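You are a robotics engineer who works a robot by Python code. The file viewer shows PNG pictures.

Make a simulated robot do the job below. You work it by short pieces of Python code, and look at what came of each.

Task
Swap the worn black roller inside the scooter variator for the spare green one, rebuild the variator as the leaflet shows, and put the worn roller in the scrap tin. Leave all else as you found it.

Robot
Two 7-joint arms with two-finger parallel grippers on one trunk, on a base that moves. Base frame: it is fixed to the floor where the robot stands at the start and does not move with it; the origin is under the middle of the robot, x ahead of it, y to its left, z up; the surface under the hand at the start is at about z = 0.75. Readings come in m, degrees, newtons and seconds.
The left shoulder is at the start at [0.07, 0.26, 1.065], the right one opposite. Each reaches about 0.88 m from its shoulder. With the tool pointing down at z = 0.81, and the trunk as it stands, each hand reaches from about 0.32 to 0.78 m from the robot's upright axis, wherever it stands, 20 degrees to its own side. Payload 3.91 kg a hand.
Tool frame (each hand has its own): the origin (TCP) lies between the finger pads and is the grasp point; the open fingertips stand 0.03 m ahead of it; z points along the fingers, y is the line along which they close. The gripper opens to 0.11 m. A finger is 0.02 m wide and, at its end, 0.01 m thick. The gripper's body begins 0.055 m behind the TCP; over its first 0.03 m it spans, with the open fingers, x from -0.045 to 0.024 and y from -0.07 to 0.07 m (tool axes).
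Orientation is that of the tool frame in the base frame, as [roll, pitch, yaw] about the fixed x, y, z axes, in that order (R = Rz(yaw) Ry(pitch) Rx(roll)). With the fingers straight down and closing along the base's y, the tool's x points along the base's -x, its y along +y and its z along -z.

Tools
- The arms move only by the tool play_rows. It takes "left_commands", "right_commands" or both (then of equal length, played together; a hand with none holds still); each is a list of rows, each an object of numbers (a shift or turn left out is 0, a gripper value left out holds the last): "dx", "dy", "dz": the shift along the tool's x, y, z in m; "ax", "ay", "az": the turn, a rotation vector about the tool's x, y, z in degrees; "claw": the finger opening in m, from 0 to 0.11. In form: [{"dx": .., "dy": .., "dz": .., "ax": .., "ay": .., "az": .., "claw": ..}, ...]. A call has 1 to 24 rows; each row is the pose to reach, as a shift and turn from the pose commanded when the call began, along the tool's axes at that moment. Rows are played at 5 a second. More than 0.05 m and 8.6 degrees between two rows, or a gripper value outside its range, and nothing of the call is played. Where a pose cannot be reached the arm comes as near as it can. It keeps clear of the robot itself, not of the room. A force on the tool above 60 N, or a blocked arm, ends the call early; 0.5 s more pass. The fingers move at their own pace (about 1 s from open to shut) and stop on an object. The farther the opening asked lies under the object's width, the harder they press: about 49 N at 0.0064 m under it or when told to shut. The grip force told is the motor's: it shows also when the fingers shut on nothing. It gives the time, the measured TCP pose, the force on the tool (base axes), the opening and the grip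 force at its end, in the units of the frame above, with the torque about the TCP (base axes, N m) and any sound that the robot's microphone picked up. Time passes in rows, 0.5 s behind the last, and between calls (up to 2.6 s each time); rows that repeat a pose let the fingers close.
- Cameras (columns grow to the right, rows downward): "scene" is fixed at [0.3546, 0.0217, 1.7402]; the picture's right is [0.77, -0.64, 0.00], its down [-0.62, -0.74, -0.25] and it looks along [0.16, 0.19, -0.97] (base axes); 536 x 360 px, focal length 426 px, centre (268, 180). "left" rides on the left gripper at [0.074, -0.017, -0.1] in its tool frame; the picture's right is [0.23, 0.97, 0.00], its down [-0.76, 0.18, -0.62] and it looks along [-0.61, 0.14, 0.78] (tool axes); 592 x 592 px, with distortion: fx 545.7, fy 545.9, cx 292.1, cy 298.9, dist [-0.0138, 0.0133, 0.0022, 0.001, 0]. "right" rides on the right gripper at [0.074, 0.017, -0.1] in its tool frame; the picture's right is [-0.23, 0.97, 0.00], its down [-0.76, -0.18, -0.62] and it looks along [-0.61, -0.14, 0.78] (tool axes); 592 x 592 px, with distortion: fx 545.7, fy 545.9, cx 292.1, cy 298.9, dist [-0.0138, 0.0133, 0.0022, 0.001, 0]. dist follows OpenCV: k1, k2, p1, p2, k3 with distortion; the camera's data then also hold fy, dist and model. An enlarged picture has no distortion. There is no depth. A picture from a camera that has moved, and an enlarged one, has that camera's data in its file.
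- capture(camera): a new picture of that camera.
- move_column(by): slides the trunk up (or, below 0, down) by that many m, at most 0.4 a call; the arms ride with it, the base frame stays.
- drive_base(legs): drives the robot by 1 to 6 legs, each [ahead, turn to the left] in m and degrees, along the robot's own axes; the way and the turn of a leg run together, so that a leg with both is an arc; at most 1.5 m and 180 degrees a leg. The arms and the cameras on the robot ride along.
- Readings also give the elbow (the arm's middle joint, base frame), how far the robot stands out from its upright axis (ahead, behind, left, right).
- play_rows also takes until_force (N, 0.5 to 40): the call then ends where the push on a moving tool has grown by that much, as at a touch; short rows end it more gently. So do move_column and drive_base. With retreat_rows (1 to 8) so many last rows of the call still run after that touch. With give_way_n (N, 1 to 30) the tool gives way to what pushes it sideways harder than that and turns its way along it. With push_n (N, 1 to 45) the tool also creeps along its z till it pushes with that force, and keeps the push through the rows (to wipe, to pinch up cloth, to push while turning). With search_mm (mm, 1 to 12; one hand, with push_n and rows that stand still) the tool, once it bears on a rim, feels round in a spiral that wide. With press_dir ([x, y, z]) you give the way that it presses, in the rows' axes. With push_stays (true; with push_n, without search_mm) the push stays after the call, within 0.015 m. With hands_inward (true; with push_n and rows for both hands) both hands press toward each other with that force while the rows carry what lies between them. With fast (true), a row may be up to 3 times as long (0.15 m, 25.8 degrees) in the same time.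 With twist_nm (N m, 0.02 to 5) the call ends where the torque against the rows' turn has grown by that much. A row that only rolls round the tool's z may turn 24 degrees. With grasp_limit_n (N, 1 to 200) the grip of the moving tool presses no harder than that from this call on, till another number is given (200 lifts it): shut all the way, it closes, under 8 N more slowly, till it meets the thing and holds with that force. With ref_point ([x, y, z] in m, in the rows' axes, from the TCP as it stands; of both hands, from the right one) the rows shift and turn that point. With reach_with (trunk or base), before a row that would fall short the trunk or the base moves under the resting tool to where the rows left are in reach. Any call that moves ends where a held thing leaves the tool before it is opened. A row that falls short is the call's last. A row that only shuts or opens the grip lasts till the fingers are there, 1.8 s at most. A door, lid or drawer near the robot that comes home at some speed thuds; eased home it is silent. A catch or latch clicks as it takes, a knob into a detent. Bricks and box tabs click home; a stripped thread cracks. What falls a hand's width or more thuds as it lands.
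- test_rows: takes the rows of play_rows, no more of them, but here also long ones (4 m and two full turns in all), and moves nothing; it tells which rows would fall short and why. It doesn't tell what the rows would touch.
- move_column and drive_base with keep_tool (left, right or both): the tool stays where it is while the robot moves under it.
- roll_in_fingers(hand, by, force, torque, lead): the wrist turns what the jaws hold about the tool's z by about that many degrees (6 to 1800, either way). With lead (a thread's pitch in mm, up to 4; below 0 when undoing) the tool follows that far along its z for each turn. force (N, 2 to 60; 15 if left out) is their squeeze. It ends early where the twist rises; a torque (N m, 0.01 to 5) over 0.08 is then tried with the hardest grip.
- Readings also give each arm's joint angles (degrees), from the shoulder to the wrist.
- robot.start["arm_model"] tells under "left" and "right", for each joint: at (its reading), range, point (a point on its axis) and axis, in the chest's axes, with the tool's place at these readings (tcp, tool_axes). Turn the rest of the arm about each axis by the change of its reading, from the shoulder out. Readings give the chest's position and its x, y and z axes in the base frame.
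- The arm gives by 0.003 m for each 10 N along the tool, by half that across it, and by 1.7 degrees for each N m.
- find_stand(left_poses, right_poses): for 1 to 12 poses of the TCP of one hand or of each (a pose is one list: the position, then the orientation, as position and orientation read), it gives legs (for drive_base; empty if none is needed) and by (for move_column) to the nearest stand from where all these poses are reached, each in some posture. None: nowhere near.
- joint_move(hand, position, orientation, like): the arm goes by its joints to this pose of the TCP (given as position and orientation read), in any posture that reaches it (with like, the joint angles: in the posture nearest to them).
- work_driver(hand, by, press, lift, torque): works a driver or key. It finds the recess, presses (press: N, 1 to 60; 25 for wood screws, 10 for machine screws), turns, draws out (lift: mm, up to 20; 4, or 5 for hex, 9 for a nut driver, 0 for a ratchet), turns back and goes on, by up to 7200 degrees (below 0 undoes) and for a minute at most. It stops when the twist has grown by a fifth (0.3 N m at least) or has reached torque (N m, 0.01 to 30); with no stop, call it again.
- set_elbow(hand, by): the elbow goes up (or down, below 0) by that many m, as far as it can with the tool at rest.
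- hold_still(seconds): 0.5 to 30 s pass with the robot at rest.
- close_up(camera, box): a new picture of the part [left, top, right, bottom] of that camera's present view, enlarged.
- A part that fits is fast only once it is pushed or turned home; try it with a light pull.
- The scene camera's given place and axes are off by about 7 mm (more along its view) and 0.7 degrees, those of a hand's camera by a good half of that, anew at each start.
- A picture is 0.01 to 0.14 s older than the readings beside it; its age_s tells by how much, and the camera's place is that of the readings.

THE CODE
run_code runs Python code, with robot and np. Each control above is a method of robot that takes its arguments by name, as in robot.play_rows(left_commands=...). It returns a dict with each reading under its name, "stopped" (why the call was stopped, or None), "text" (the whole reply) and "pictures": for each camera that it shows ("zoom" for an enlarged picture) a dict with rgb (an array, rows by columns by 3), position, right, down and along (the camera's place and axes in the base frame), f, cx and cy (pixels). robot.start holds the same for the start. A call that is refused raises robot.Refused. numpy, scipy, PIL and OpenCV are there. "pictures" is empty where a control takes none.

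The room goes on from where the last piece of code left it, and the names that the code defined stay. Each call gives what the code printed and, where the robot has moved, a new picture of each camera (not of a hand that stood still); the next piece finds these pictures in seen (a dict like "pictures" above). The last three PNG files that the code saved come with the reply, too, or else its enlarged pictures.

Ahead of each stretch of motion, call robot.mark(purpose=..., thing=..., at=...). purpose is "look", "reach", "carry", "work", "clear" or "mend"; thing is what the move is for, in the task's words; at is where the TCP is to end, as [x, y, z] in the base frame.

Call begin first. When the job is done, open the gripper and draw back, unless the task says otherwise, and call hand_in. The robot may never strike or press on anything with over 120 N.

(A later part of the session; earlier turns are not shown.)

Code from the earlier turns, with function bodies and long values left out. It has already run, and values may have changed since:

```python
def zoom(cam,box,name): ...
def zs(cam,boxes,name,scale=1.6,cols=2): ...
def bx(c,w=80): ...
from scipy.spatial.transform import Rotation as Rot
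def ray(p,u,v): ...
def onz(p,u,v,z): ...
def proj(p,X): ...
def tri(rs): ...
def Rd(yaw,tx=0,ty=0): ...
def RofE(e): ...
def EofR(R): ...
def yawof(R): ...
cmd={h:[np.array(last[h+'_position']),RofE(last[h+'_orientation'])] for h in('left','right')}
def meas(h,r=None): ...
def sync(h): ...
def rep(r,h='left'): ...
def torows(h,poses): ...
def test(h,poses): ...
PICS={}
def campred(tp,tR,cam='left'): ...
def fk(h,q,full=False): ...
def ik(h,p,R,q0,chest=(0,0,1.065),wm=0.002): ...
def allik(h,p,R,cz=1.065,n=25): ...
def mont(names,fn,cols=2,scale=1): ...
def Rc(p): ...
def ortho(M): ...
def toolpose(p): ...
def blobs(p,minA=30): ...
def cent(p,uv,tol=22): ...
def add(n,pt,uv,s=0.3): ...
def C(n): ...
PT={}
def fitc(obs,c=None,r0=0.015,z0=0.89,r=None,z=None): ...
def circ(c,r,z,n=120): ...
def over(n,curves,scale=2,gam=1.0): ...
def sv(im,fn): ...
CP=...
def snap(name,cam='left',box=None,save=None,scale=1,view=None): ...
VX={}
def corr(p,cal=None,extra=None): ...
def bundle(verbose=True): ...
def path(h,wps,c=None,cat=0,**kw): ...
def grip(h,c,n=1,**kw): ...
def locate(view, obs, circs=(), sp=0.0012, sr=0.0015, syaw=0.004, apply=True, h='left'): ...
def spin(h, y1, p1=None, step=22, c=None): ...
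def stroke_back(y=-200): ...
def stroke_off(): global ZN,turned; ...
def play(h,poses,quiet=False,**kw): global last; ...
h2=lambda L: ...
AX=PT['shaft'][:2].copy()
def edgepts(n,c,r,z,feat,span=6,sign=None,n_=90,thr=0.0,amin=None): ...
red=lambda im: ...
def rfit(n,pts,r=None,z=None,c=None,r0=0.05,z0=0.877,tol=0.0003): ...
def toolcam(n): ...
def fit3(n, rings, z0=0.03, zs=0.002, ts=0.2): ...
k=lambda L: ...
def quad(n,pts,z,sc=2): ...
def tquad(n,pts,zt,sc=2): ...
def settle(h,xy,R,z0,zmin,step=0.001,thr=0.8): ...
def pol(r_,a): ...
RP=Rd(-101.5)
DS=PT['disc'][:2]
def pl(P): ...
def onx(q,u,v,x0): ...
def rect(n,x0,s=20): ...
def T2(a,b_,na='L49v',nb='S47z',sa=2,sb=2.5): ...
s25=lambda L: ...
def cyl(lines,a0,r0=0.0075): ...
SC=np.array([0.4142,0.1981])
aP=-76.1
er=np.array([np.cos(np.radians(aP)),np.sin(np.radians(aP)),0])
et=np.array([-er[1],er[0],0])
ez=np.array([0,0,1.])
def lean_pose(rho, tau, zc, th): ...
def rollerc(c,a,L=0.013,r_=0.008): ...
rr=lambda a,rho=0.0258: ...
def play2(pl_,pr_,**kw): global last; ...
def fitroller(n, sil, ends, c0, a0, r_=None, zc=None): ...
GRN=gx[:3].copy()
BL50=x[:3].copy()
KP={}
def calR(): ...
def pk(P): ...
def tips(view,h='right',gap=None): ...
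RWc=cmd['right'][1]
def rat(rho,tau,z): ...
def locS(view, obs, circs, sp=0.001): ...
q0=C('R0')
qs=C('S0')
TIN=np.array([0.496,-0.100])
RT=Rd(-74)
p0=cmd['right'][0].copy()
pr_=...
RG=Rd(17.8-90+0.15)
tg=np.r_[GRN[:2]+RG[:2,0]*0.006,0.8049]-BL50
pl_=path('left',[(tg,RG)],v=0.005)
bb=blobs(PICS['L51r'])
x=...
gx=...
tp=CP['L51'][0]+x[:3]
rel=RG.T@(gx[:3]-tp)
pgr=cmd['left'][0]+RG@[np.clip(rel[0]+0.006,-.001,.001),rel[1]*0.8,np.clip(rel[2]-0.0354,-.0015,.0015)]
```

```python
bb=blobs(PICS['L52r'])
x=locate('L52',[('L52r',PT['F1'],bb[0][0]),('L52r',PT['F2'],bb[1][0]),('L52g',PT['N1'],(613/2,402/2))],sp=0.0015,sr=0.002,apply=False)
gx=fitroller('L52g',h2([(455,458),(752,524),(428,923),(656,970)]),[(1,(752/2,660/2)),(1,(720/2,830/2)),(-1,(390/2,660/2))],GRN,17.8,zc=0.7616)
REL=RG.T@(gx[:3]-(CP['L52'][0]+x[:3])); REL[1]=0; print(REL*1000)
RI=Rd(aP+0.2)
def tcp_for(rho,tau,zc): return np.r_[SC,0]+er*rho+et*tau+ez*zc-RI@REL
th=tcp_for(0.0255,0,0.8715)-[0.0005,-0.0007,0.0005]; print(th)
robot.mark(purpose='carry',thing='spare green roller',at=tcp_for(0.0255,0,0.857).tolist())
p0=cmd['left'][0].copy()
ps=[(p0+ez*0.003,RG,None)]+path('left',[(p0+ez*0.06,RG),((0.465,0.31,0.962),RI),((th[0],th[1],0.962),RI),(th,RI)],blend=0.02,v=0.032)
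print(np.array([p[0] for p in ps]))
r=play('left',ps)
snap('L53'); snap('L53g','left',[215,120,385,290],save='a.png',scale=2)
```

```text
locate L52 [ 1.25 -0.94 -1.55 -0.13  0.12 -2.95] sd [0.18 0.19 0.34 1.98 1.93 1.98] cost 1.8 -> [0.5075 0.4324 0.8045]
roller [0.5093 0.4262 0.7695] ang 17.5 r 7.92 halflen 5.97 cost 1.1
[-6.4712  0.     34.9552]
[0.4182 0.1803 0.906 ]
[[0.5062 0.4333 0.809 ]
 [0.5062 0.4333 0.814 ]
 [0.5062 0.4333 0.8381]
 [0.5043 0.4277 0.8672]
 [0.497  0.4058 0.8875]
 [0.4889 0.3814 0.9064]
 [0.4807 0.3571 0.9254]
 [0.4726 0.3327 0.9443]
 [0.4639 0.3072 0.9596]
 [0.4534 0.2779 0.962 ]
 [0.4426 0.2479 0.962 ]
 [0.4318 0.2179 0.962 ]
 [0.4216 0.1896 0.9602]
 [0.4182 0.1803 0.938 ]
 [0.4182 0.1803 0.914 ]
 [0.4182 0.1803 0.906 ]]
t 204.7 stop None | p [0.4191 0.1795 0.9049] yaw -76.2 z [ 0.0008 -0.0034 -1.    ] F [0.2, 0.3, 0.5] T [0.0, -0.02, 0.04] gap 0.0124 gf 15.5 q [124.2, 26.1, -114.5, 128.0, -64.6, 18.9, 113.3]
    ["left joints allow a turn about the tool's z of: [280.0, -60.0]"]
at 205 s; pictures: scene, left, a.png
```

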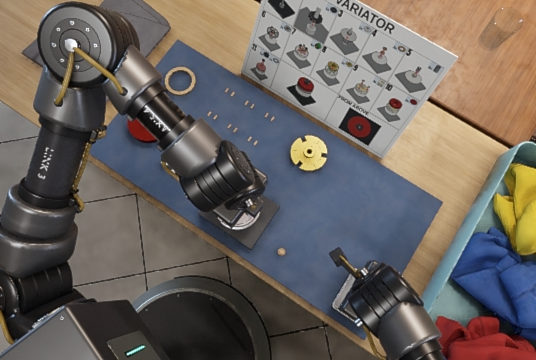

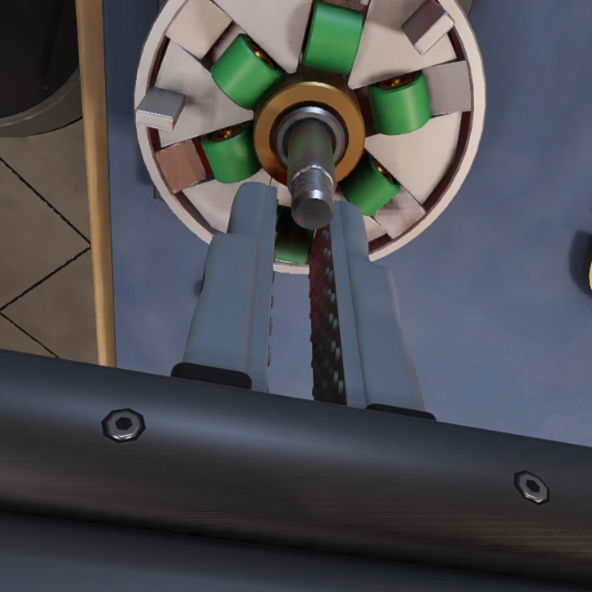

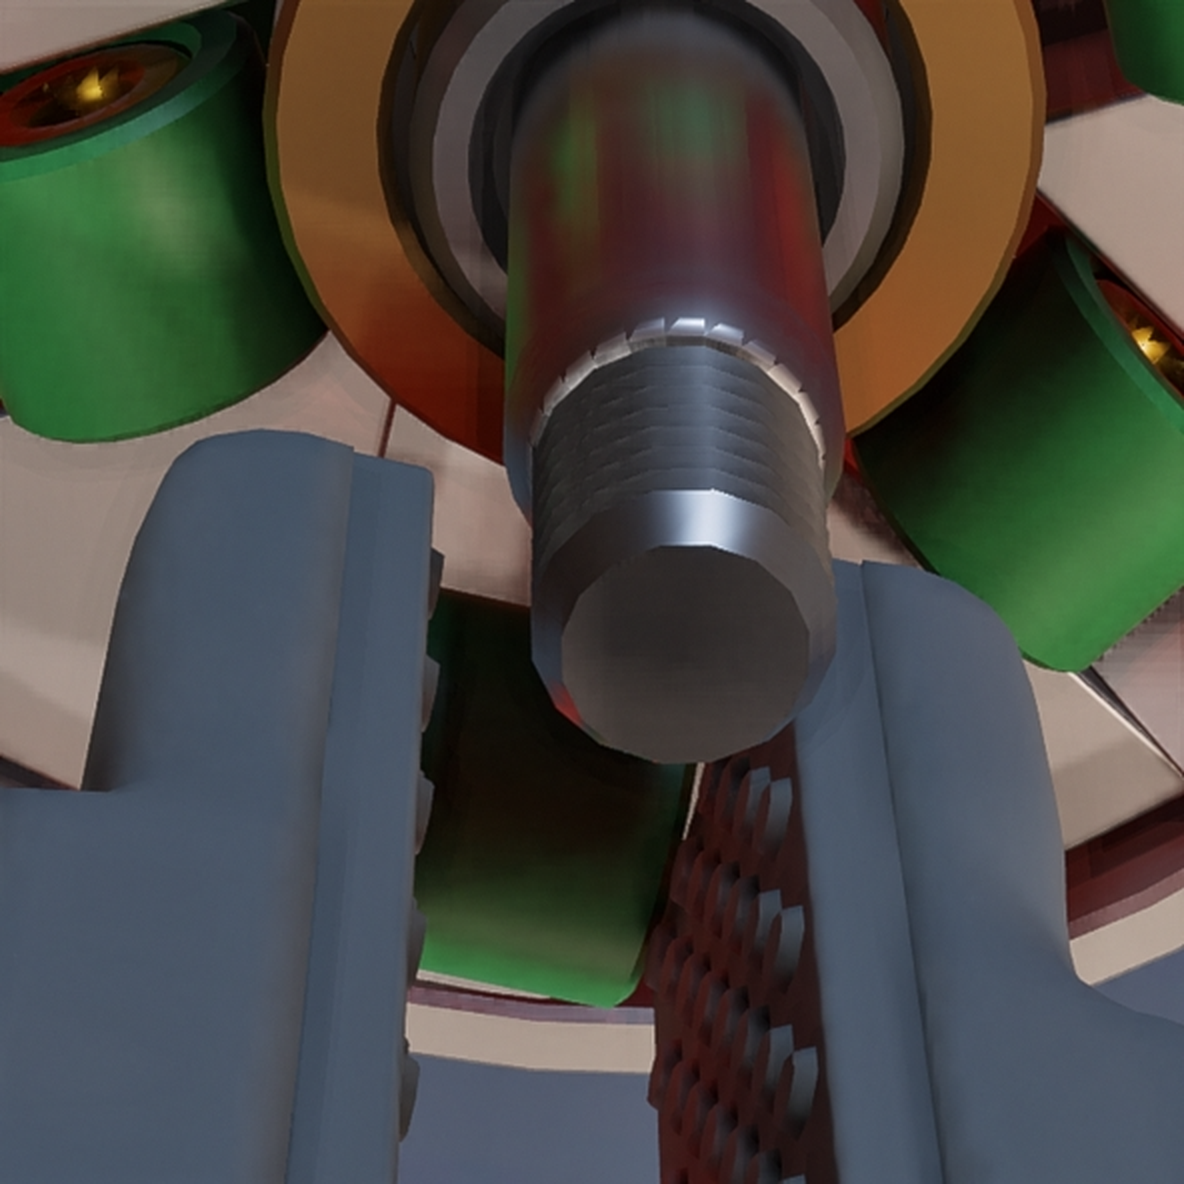

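```python
snap('L53a','left',[360,30,490,250]); snap('L53b','left',[125,75,245,205])
print([ (k_,proj(C('L53a'),KP[k_]).round().tolist()) for k_ in('w3','w5','w6')],[(k_,proj(C('L53b'),KP[k_]).round().tolist()) for k_ in('w4','w7','pc1','pc2')])
mont(['L53a','L53b'],'a.png',scale=1.5)
```

```text
[('w3', [[191.0, 546.0]]), ('w5', [[286.0, 468.0]]), ('w6', [[393.0, 219.0]])] [('w4', [[291.0, 524.0]]), ('w7', [[197.0, 325.0]]), ('pc1', [[252.0, 200.0]]), ('pc2', [[83.0, 223.0]])]
at 205 s; pictures: a.png
```

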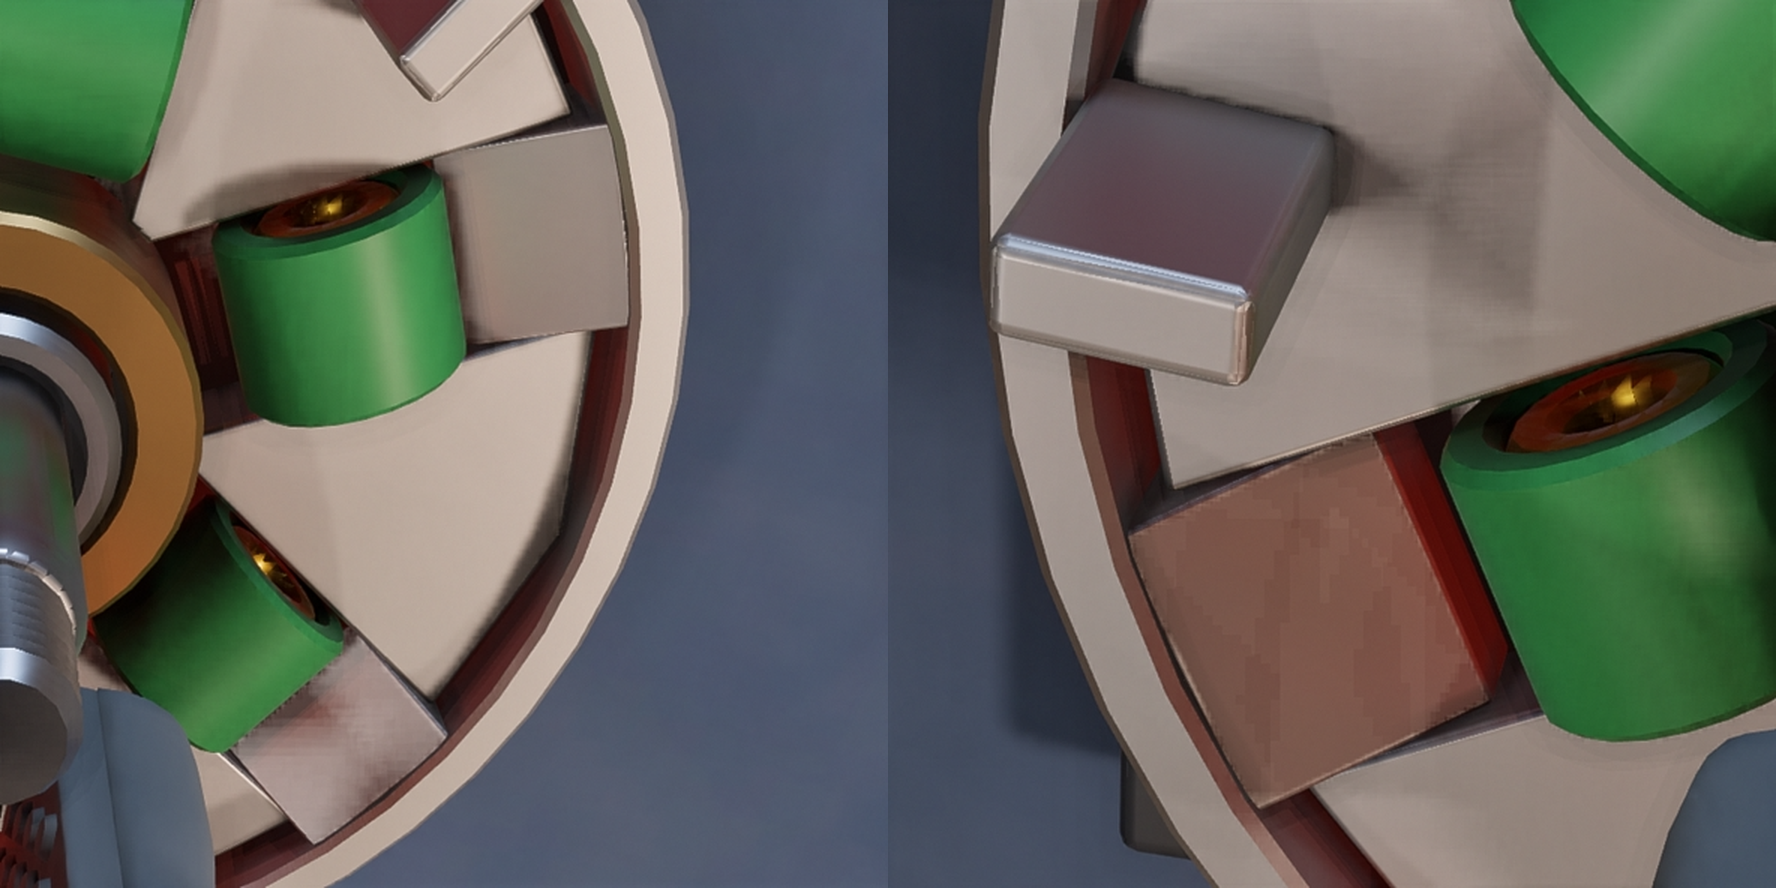

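```python
prior=np.zeros(6); a15=lambda u,v:(u/1.5,v/1.5); b15=lambda u,v:((u-888)/1.5,v/1.5)
xs=locS('L53',[('L53g',PT['shaft'],(685/2,654/2),0),('L53a',KP['w3'],a15(287,818),1),('L53a',KP['w5'],a15(432,702),1),('L53a',KP['w6'],a15(591,330),1),('L53b',KP['w4'],b15(1308,788),1),('L53b',KP['w7'],b15(1172,488),1),('L53b',KP['pc1'],b15(1254,292),1),('L53b',KP['pc2'],b15(989,332),1)],[('L53g',SC,0.0151,0.8604,h2([(276,130),(1033,110),(345,335),(480,448),(940,355)]))],sp=0.0012)
tp=CP['L53'][0]+xs[:3]; tR=Rot.from_rotvec(xs[3:6]).as_matrix()@RI
print('roller',pk(tp+tR@REL),'tip',pk(tp+tR@[0.01,0,0.0316]),'yaw err',np.degrees(np.arcsin(tR[:,1]@er)))
sv(over('L53g',rollerc(tp+tR@REL,aP+90,0.012,0.0079)),'a.png')
now=pk(tp+tR@REL); pI=cmd['left'][0]+er*(25.5-now[0])/1000+et*(0-now[1])/1000; zt=pk(tp+tR@[0,0,0.0316])[2]
dz=(861.2-zt)/1000; print(dz)
r=play('left',[(pI+ez*dz*k_,RI,None) for k_ in (0.15,0.45,0.72,0.9,1,1,1)]); print(r['left_mean force'])
snap('L54'); snap('L54g','left',[215,120,385,290]); snap('L54a','left',[360,30,510,280]); snap('L54b','left',[105,85,235,225]); mont(['L54g','L54a','L54b'],'b.png',cols=3)
```

```text
L53 [ 0.66 -0.37 -1.03  0.34  1.08 -0.01] sheave turn 0.09 cost 13.8
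roller [ 25.2   0.2 870. ] tip [  8.7   0.1 873.3] yaw err -0.19967441550553391
-0.01209999999999991
t 206.2 stop None | p [0.419  0.1785 0.8943] yaw -76.3 z [ 0.0008 -0.0034 -1.    ] F [0.2, 0.4, 0.3] T [-0.03, 0.04, 0.01] gap 0.0124 gf 16.0 q [122.7, 25.9, -114.9, 128.2, -64.4, 17.1, 113.4]
    ["left joints allow a turn about the tool's z of: [280.0, -50.0]"]
[0.23, 0.24, -0.38]
at 206 s; pictures: scene, left, a.png, b.png
```

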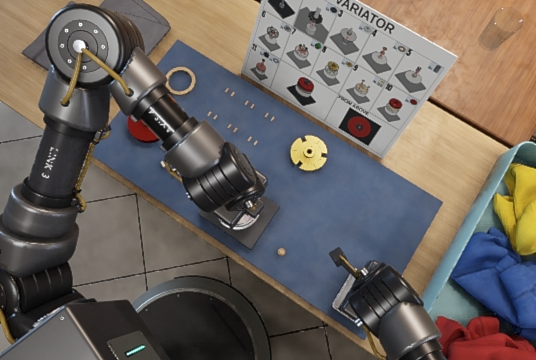

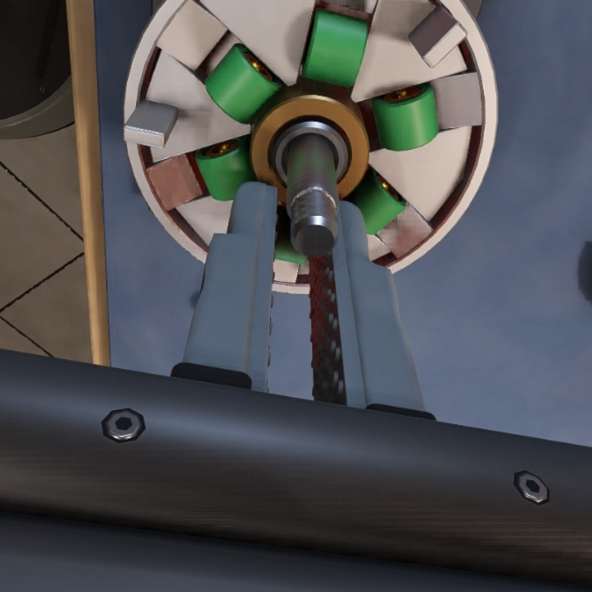

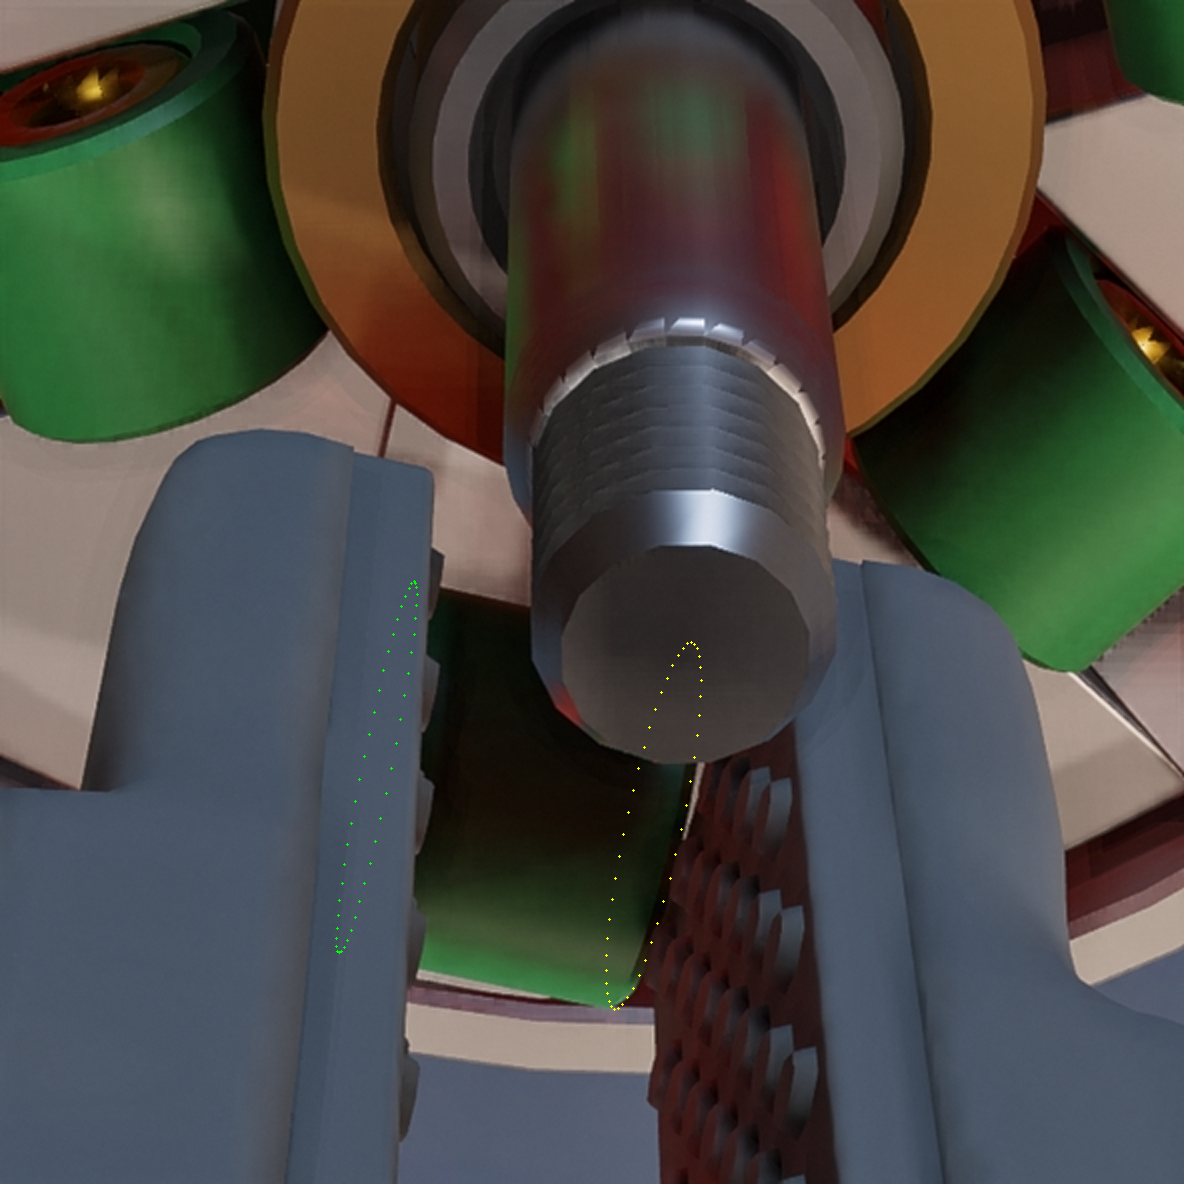

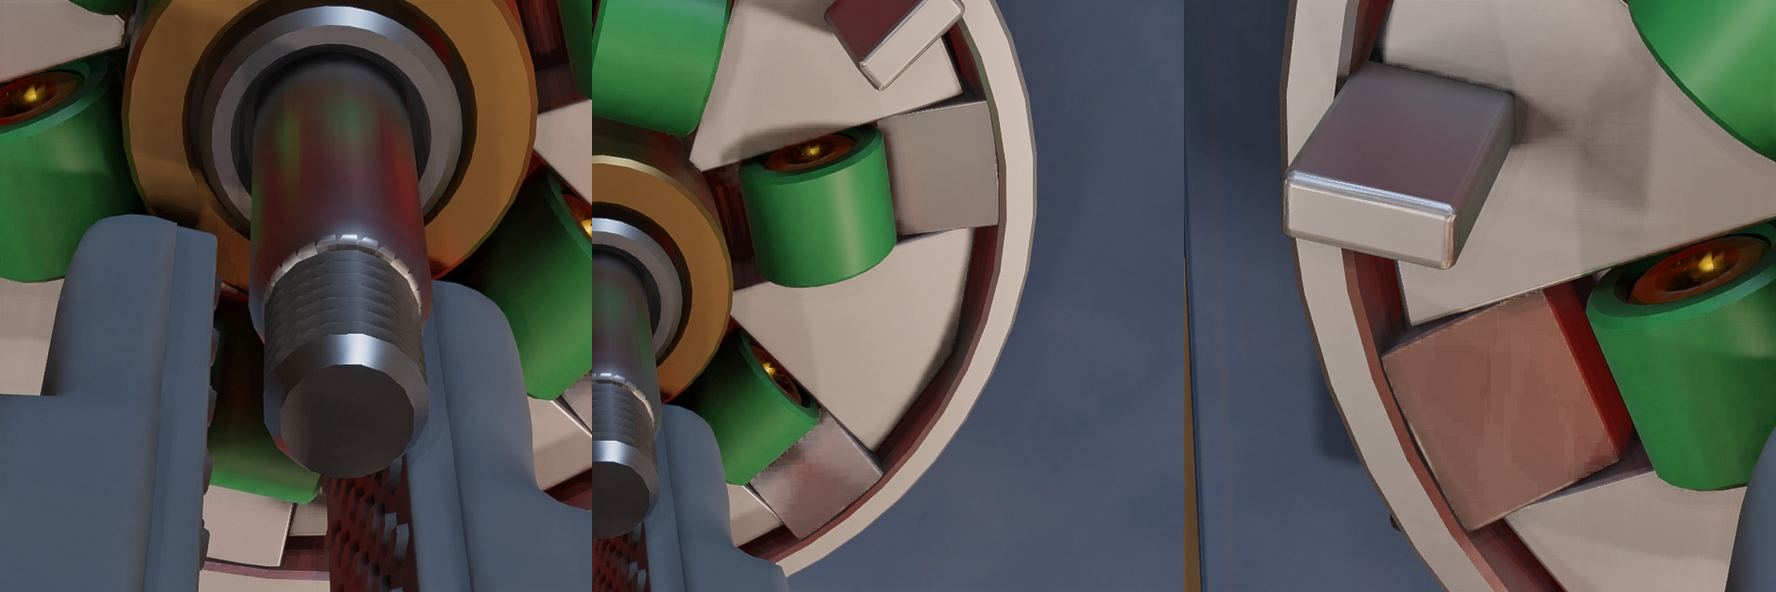

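```python
prior=VX['L53']
xs=locS('L54',[('L54g',PT['shaft'],(347,418),0),('L54a',KP['w5'],(283,450),1),('L54a',KP['w6'],(382,228),1),('L54b',KP['w4'],(314,514),1),('L54b',KP['w7'],(226,324),1),('L54b',KP['pc1'],(274,209),1),('L54b',KP['pc2'],(100,233),1)],[('L54g',SC,0.0151,0.8604,[(130,110),(530,100),(165,205),(490,230),(500,15)])],sp=0.0008)
tp=CP['L54'][0]+xs[:3]; tR=Rot.from_rotvec(xs[3:6]).as_matrix()@RI
now=pk(tp+tR@REL); zt=pk(tp+tR@[0,0,0.0316])[2]; print('roller',now,'tip z',zt)
pI=cmd['left'][0]+et*(0-now[1])/1000*0.7+ez*(860.3-zt)/1000
r=play('left',[(pI,RI,None)]*3); print(r['left_mean force'])
```

```text
L54 [ 0.89 -0.16 -0.21  0.66  1.99 -0.01] sheave turn 0.08 cost 32.3
roller [ 25.3   0.2 858.7] tip z 862.0
t 206.9 stop None | p [0.4184 0.1815 0.8911] yaw -76.3 z [ 0.0008 -0.0034 -1.    ] F [0.0, 0.9, -0.4] T [0.01, -0.01, 0.03] gap 0.0124 gf 15.5 q [122.4, 26.0, -115.0, 128.4, -64.4, 16.7, 113.5]
    ["left joints allow a turn about the tool's z of: [280.0, -50.0]"]
[-0.35, 0.14, 0.01]
at 207 s; pictures: scene
```

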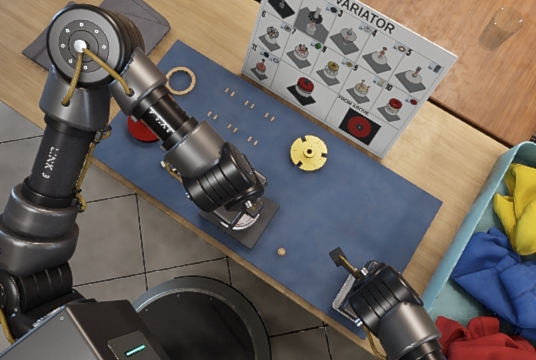

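```python
robot.mark(purpose='clear',thing='spare green roller',at=[pI[0],pI[1],0.95])
r=play('left',[(pI,RI,0.016)],quiet=True); rep(r)
r=play('left',path('left',[(pI+ez*0.045,RI),((0.462,0.180,0.952),Rd(-90))],v=0.025,blend=0.015))
snap('L55'); snap('L55v','left',[80,0,300,220],save='a.png',scale=2)
```

```text
t 207.5 stop None | p [0.4186 0.1816 0.8911] yaw -76.3 z [ 0.0008 -0.0034 -1.    ] F [-0.5, -0.1, -0.3] T [0.02, 0.02, 0.0] gap 0.0163 gf 0.1 q [122.4, 26.0, -115.0, 128.4, -64.4, 16.7, 113.5]
    ["left joints allow a turn about the tool's z of: [280.0, -50.0]"]
t 209.2 stop None | p [0.4636 0.1784 0.9522] yaw -90.3 z [ 0.0017 -0.     -1.    ] F [0.2, -0.1, -0.7] T [0.0, 0.03, -0.01] gap 0.0163 gf 0.1 q [128.6, 24.6, -115.5, 116.4, -67.2, 27.4, 89.2]
    ["left joints allow a turn about the tool's z of: [260.0, -80.0]"]
at 209 s; pictures: scene, left, a.png
```

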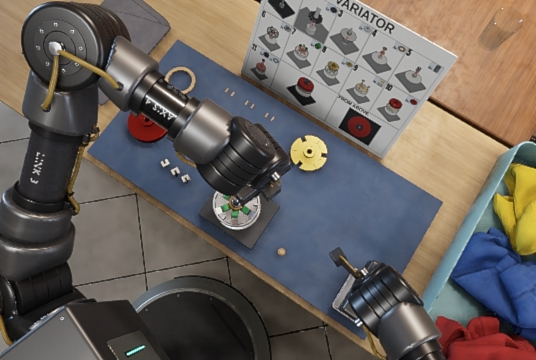

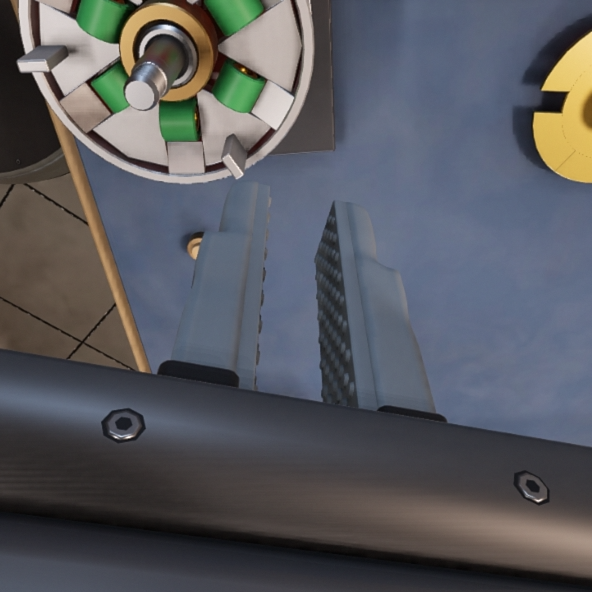

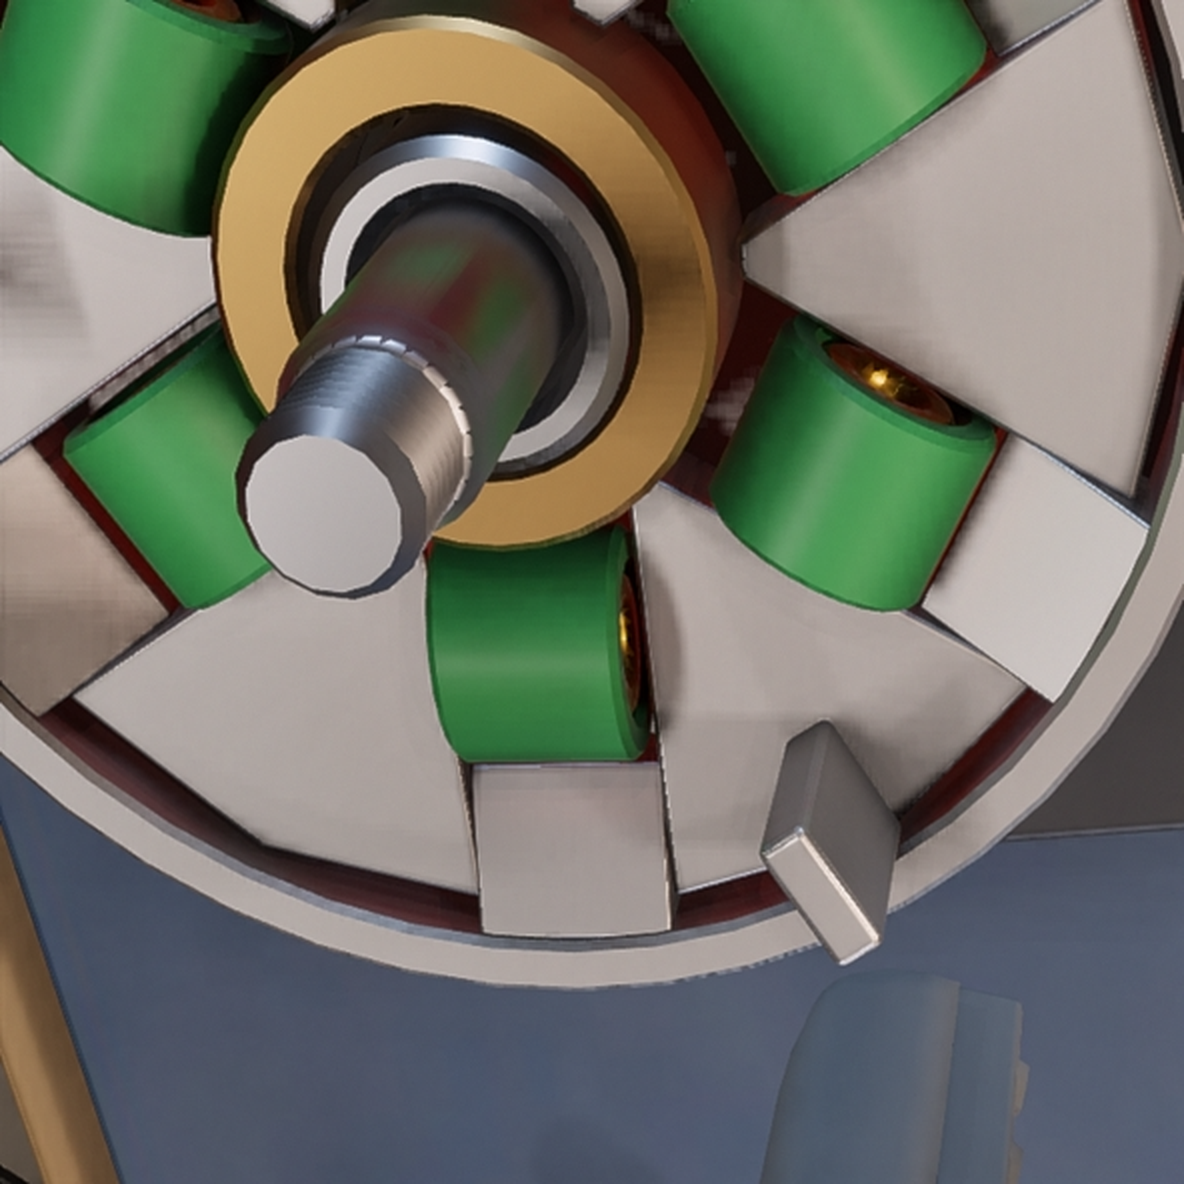

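```python
robot.mark(purpose='reach',thing='ramp plate',at=[DS[0],DS[1],0.804])
ps=path('left',[((0.54,0.19,0.95),Rd(-95)),((DS[0],DS[1],0.875),RP),((DS[0],DS[1],0.8042),RP)],blend=0.025,c=0.038,cat=0.2)
r=play('left',ps)
snap('L56'); snap('L56h','left',[205,150,375,320]); snap('L56n','left',[250,10,380,140]); mont(['L48h','L56h','L46' ,'L45h'],'a.png')
snap('S56z','scene',bx((236,203),80),save='b.png',scale=2.5)
```

```text
t 211.6 stop None | p [0.633  0.2024 0.803 ] yaw -101.8 z [-0.0031  0.0024 -1.    ] F [0.8, 0.5, -0.2] T [0.0, 0.0, 0.0] gap 0.038 gf 0.0 q [105.3, 13.4, -126.3, 70.4, -63.5, 24.6, 46.4]
    ["left joints allow a turn about the tool's z of: [230.0, -130.0]"]
at 212 s; pictures: scene, left, a.png, b.png
```

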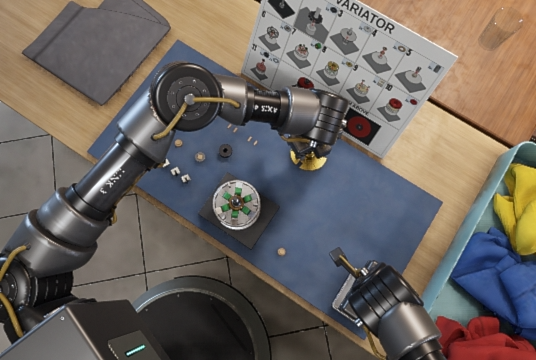

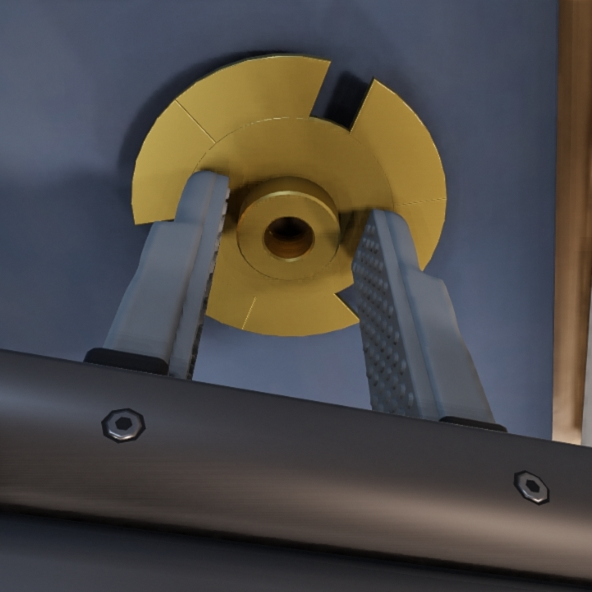

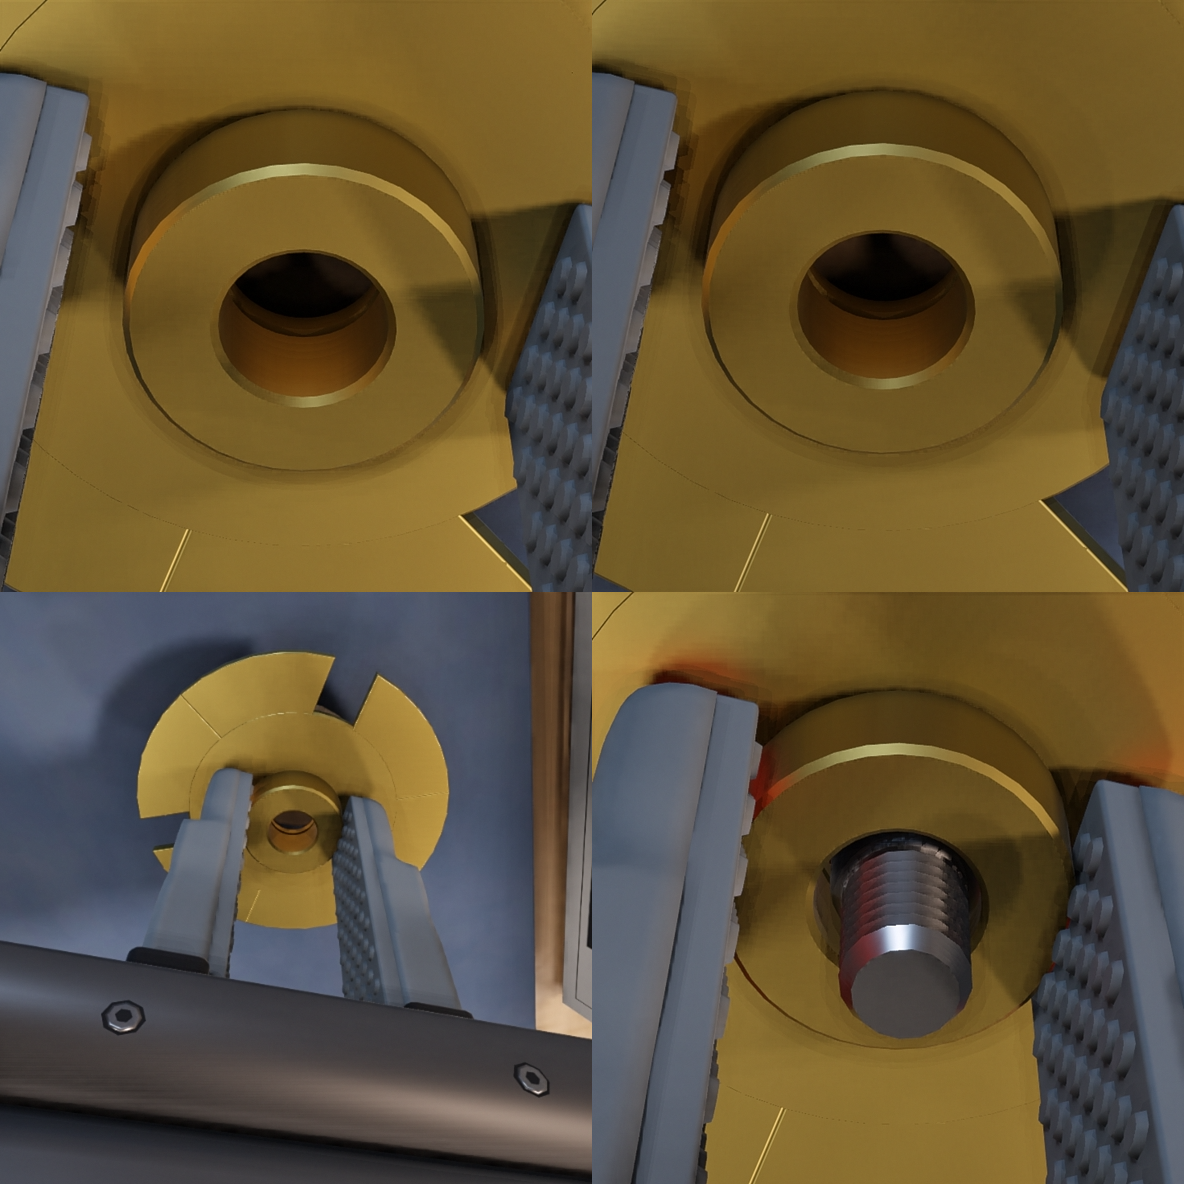

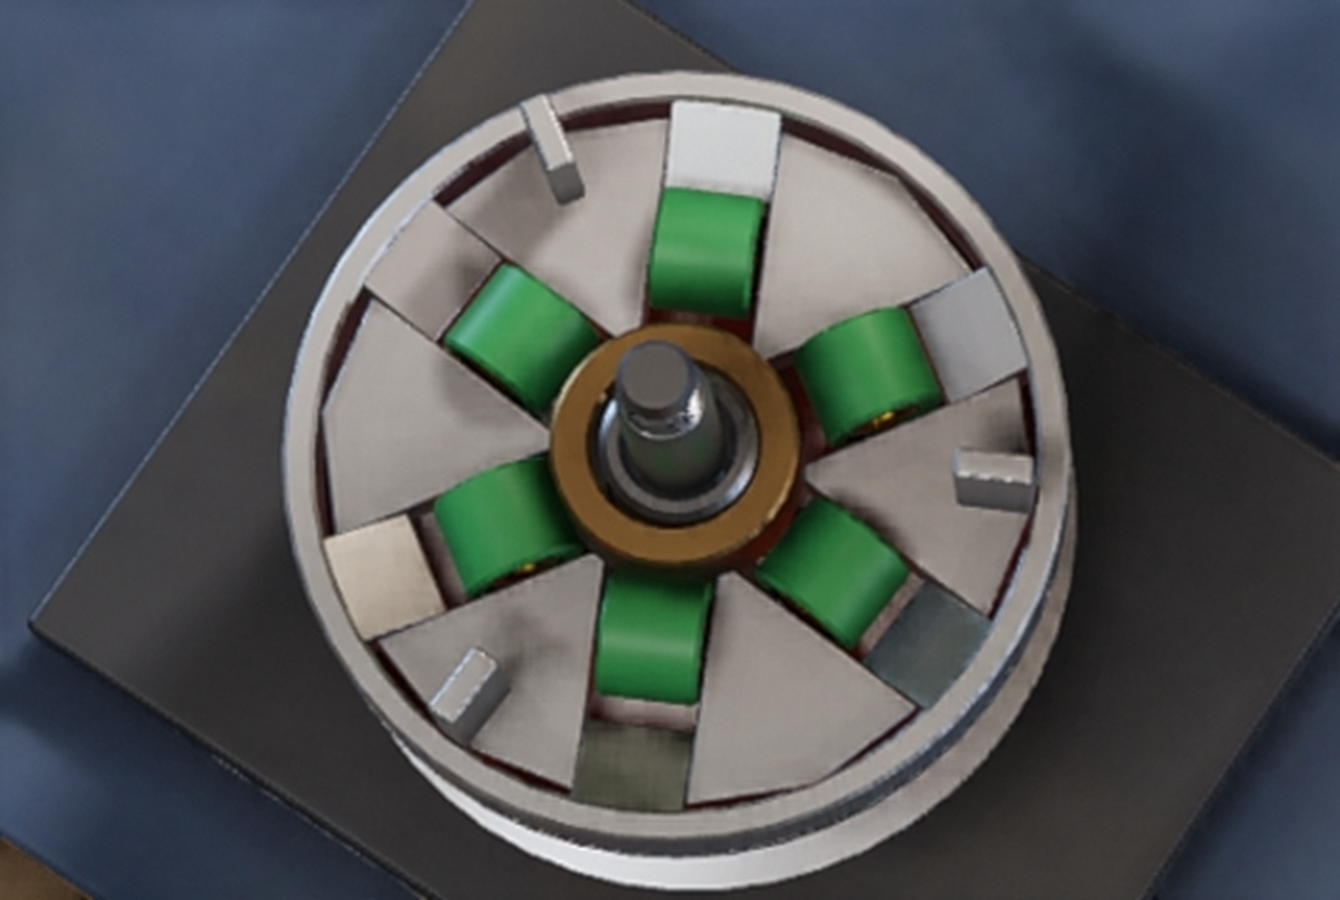

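```python
def tool_view(n):
    # a copy of a picture whose 'world' is the tool frame turned upright (z up, TCP at origin)
    m='T_'+n; PICS[m]=dict(PICS[n],view='TOOL'); CP['TOOL']=(np.zeros(3),Rd(0)); return m
yel=lambda im:((im[...,0]+im[...,1])/2-im[...,2])/(im.sum(2)+30)
def platefit(n,c0=(0,0),z0=-0.033):
    m=tool_view(n); pts=edgepts(m,c0,0.0439,z0,yel,sign=-1,thr=0.06,span=8,n_=180); c,r_,z,s,k_=rfit(m,pts,r=0.0439,z0=z0)
    print(n,'tool xy',np.round([-c[0]*1000,c[1]*1000],2),'tool z',-z*1000,s,k_); return np.array([-c[0],c[1],-z])
for n in('L43','L44','L45','L46','L48','L56'): pf=platefit(n)
ref=platefit('L45'); d=pf-ref; d[:2]=pf[:2]-[ref[0],0.0]; print(d)
pq=cmd['left'][0]+RP@(d*[1,0.9,1])
r=play('left',[(pq,RP,None),(pq,RP,0.0225),(pq,RP,0.0225)])
snap('L57'); snap('L57h','left',[205,150,375,320]); snap('L57n','left',[250,10,380,140]); platefit('L57'); mont(['L57h','L57n'],'a.png')
```

```text
L43 tool xy [-0.4  0.5] tool z 33.5 rms mm 0.11 52
L44 tool xy [-0.7 -0.2] tool z 32.800000000000004 rms mm 0.13 36
L45 tool xy [-0.9 -0.2] tool z 33.2 rms mm 0.08 46
L46 tool xy [-0.9 -0.3] tool z 33.0 rms mm 0.07 112
L48 tool xy [-0.7 -0.4] tool z 30.900000000000002 rms mm 0.07 113
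L56 tool xy [ 0.1 -1.6] tool z 31.8 rms mm 0.06 114
L45 tool xy [-0.9 -0.2] tool z 33.2 rms mm 0.08 46
[ 0.001  -0.0016 -0.0014]
t 212.5 stop None | p [0.6329 0.2037 0.8042] yaw -101.8 z [-0.0031  0.0024 -1.    ] F [0.4, 0.5, 0.4] T [-0.03, 0.01, 0.04] gap 0.0259 gf 19.7 q [105.5, 13.8, -126.2, 71.0, -63.6, 24.5, 46.5]
    ["left joints allow a turn about the tool's z of: [230.0, -130.0]"]
L57 tool xy [-1.  -0.3] tool z 32.0 rms mm 0.06 111
at 213 s; pictures: scene, left, a.png
```

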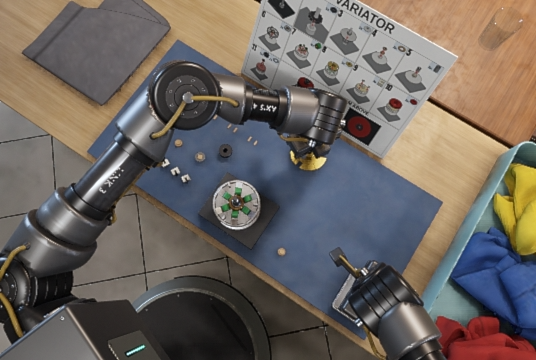

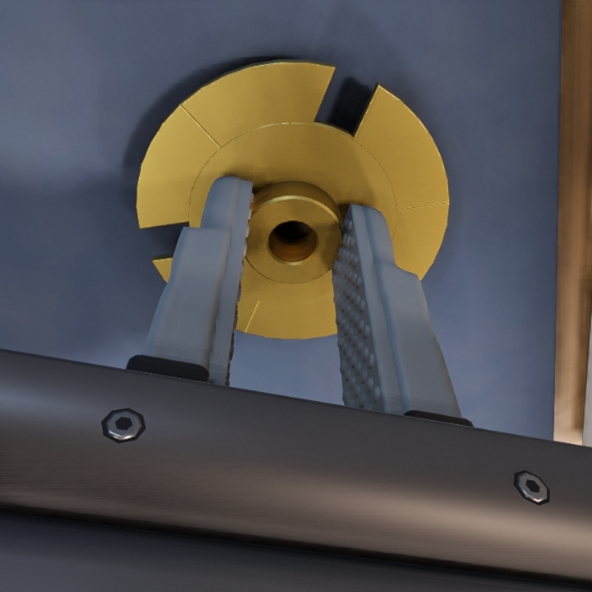

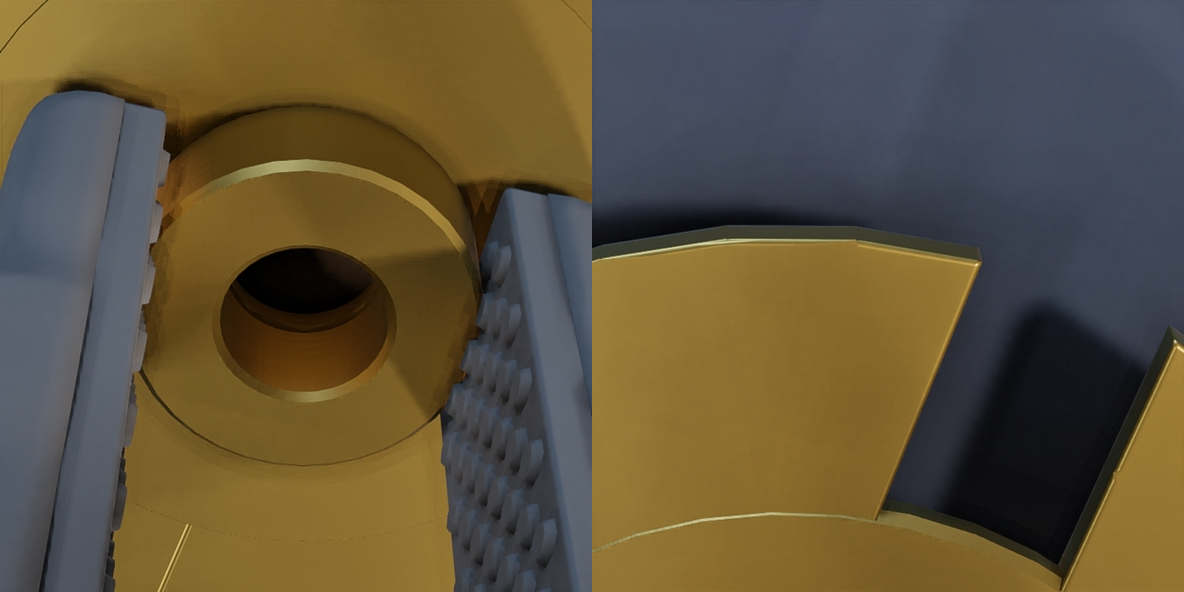

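```python
PP=platefit('L57')
def notch(n,pts,zt,c):
    q=toolcam(n); P=np.array([onz(q,u,v,zt) for u,v in pts])[:,:2]-c[:2]; m=P.mean(0)
    a=np.degrees(np.arctan2(m[1],m[0])); print('notch angle in tool',a,'width',np.linalg.norm(P[0]-P[1])*1000,np.linalg.norm(P[2]-P[3])*1000,'r',np.hypot(*P.T)*1000); return a
na=notch('L57n',[(388,263),(582,346),(282,520),(471,592)],PP[2],PP)
# tool angle a (about z down) -> base angle = 180+yaw-a
yP=73.9-180+na; RPL=Rd(yP); print(yP)
t=np.r_[AX,0]-RPL@[PP[0],PP[1],0]-np.array([0.0006,-0.0004,0]); 
robot.mark(purpose='carry',thing='ramp plate',at=[t[0],t[1],0.896])
p0=cmd['left'][0].copy()
ps=[(p0+ez*0.004,RP,None)]+path('left',[(p0+ez*0.09,RP),((0.52,0.203,0.975),RPL),((t[0],t[1],0.975),RPL),((t[0],t[1],0.9445),RPL)],blend=0.018,v=0.032)
print(np.array([p[0] for p in ps]))
r=play('left',ps)
snap('L58'); snap('L58v','left',[150,0,450,200],save='a.png',scale=2); snap('L58h','left',[205,150,375,320],save='b.png'); platefit('L58')
```

```text
L57 tool xy [-1.  -0.3] tool z 32.0 rms mm 0.06 111
notch angle in tool 7.79011945525588 width 11.352145902962222 11.567689036299978 r [43.3876 43.2695 28.9798 29.0784]
-98.30988054474412
[[0.6302 0.2061 0.8096]
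 [0.6302 0.2061 0.8132]
 [0.6302 0.2061 0.8358]
 [0.6302 0.2061 0.866 ]
 [0.6262 0.206  0.8942]
 [0.6052 0.2054 0.9136]
 [0.5808 0.2047 0.9312]
 [0.5564 0.204  0.9488]
 [0.5319 0.2033 0.9663]
 [0.5046 0.2024 0.9749]
 [0.4746 0.2014 0.975 ]
 [0.4445 0.2003 0.975 ]
 [0.419  0.1994 0.9704]
 [0.4144 0.1992 0.9521]
 [0.4144 0.1992 0.9445]]
t 216.0 stop None | p [0.4153 0.1991 0.9465] yaw -98.7 z [ 0.002   0.0015 -1.    ] F [-0.8, -1.1, -1.2] T [-0.02, 0.0, 0.0] gap 0.026 gf 19.3 q [130.5, 29.4, -114.2, 128.6, -65.9, 25.2, 88.4]
    ["left joints allow a turn about the tool's z of: [260.0, -80.0]"]
L58 tool xy [-1.2 -0.4] tool z 32.099999999999994 rms mm 0.07 62
at 216 s; pictures: scene, left, a.png, b.png
```

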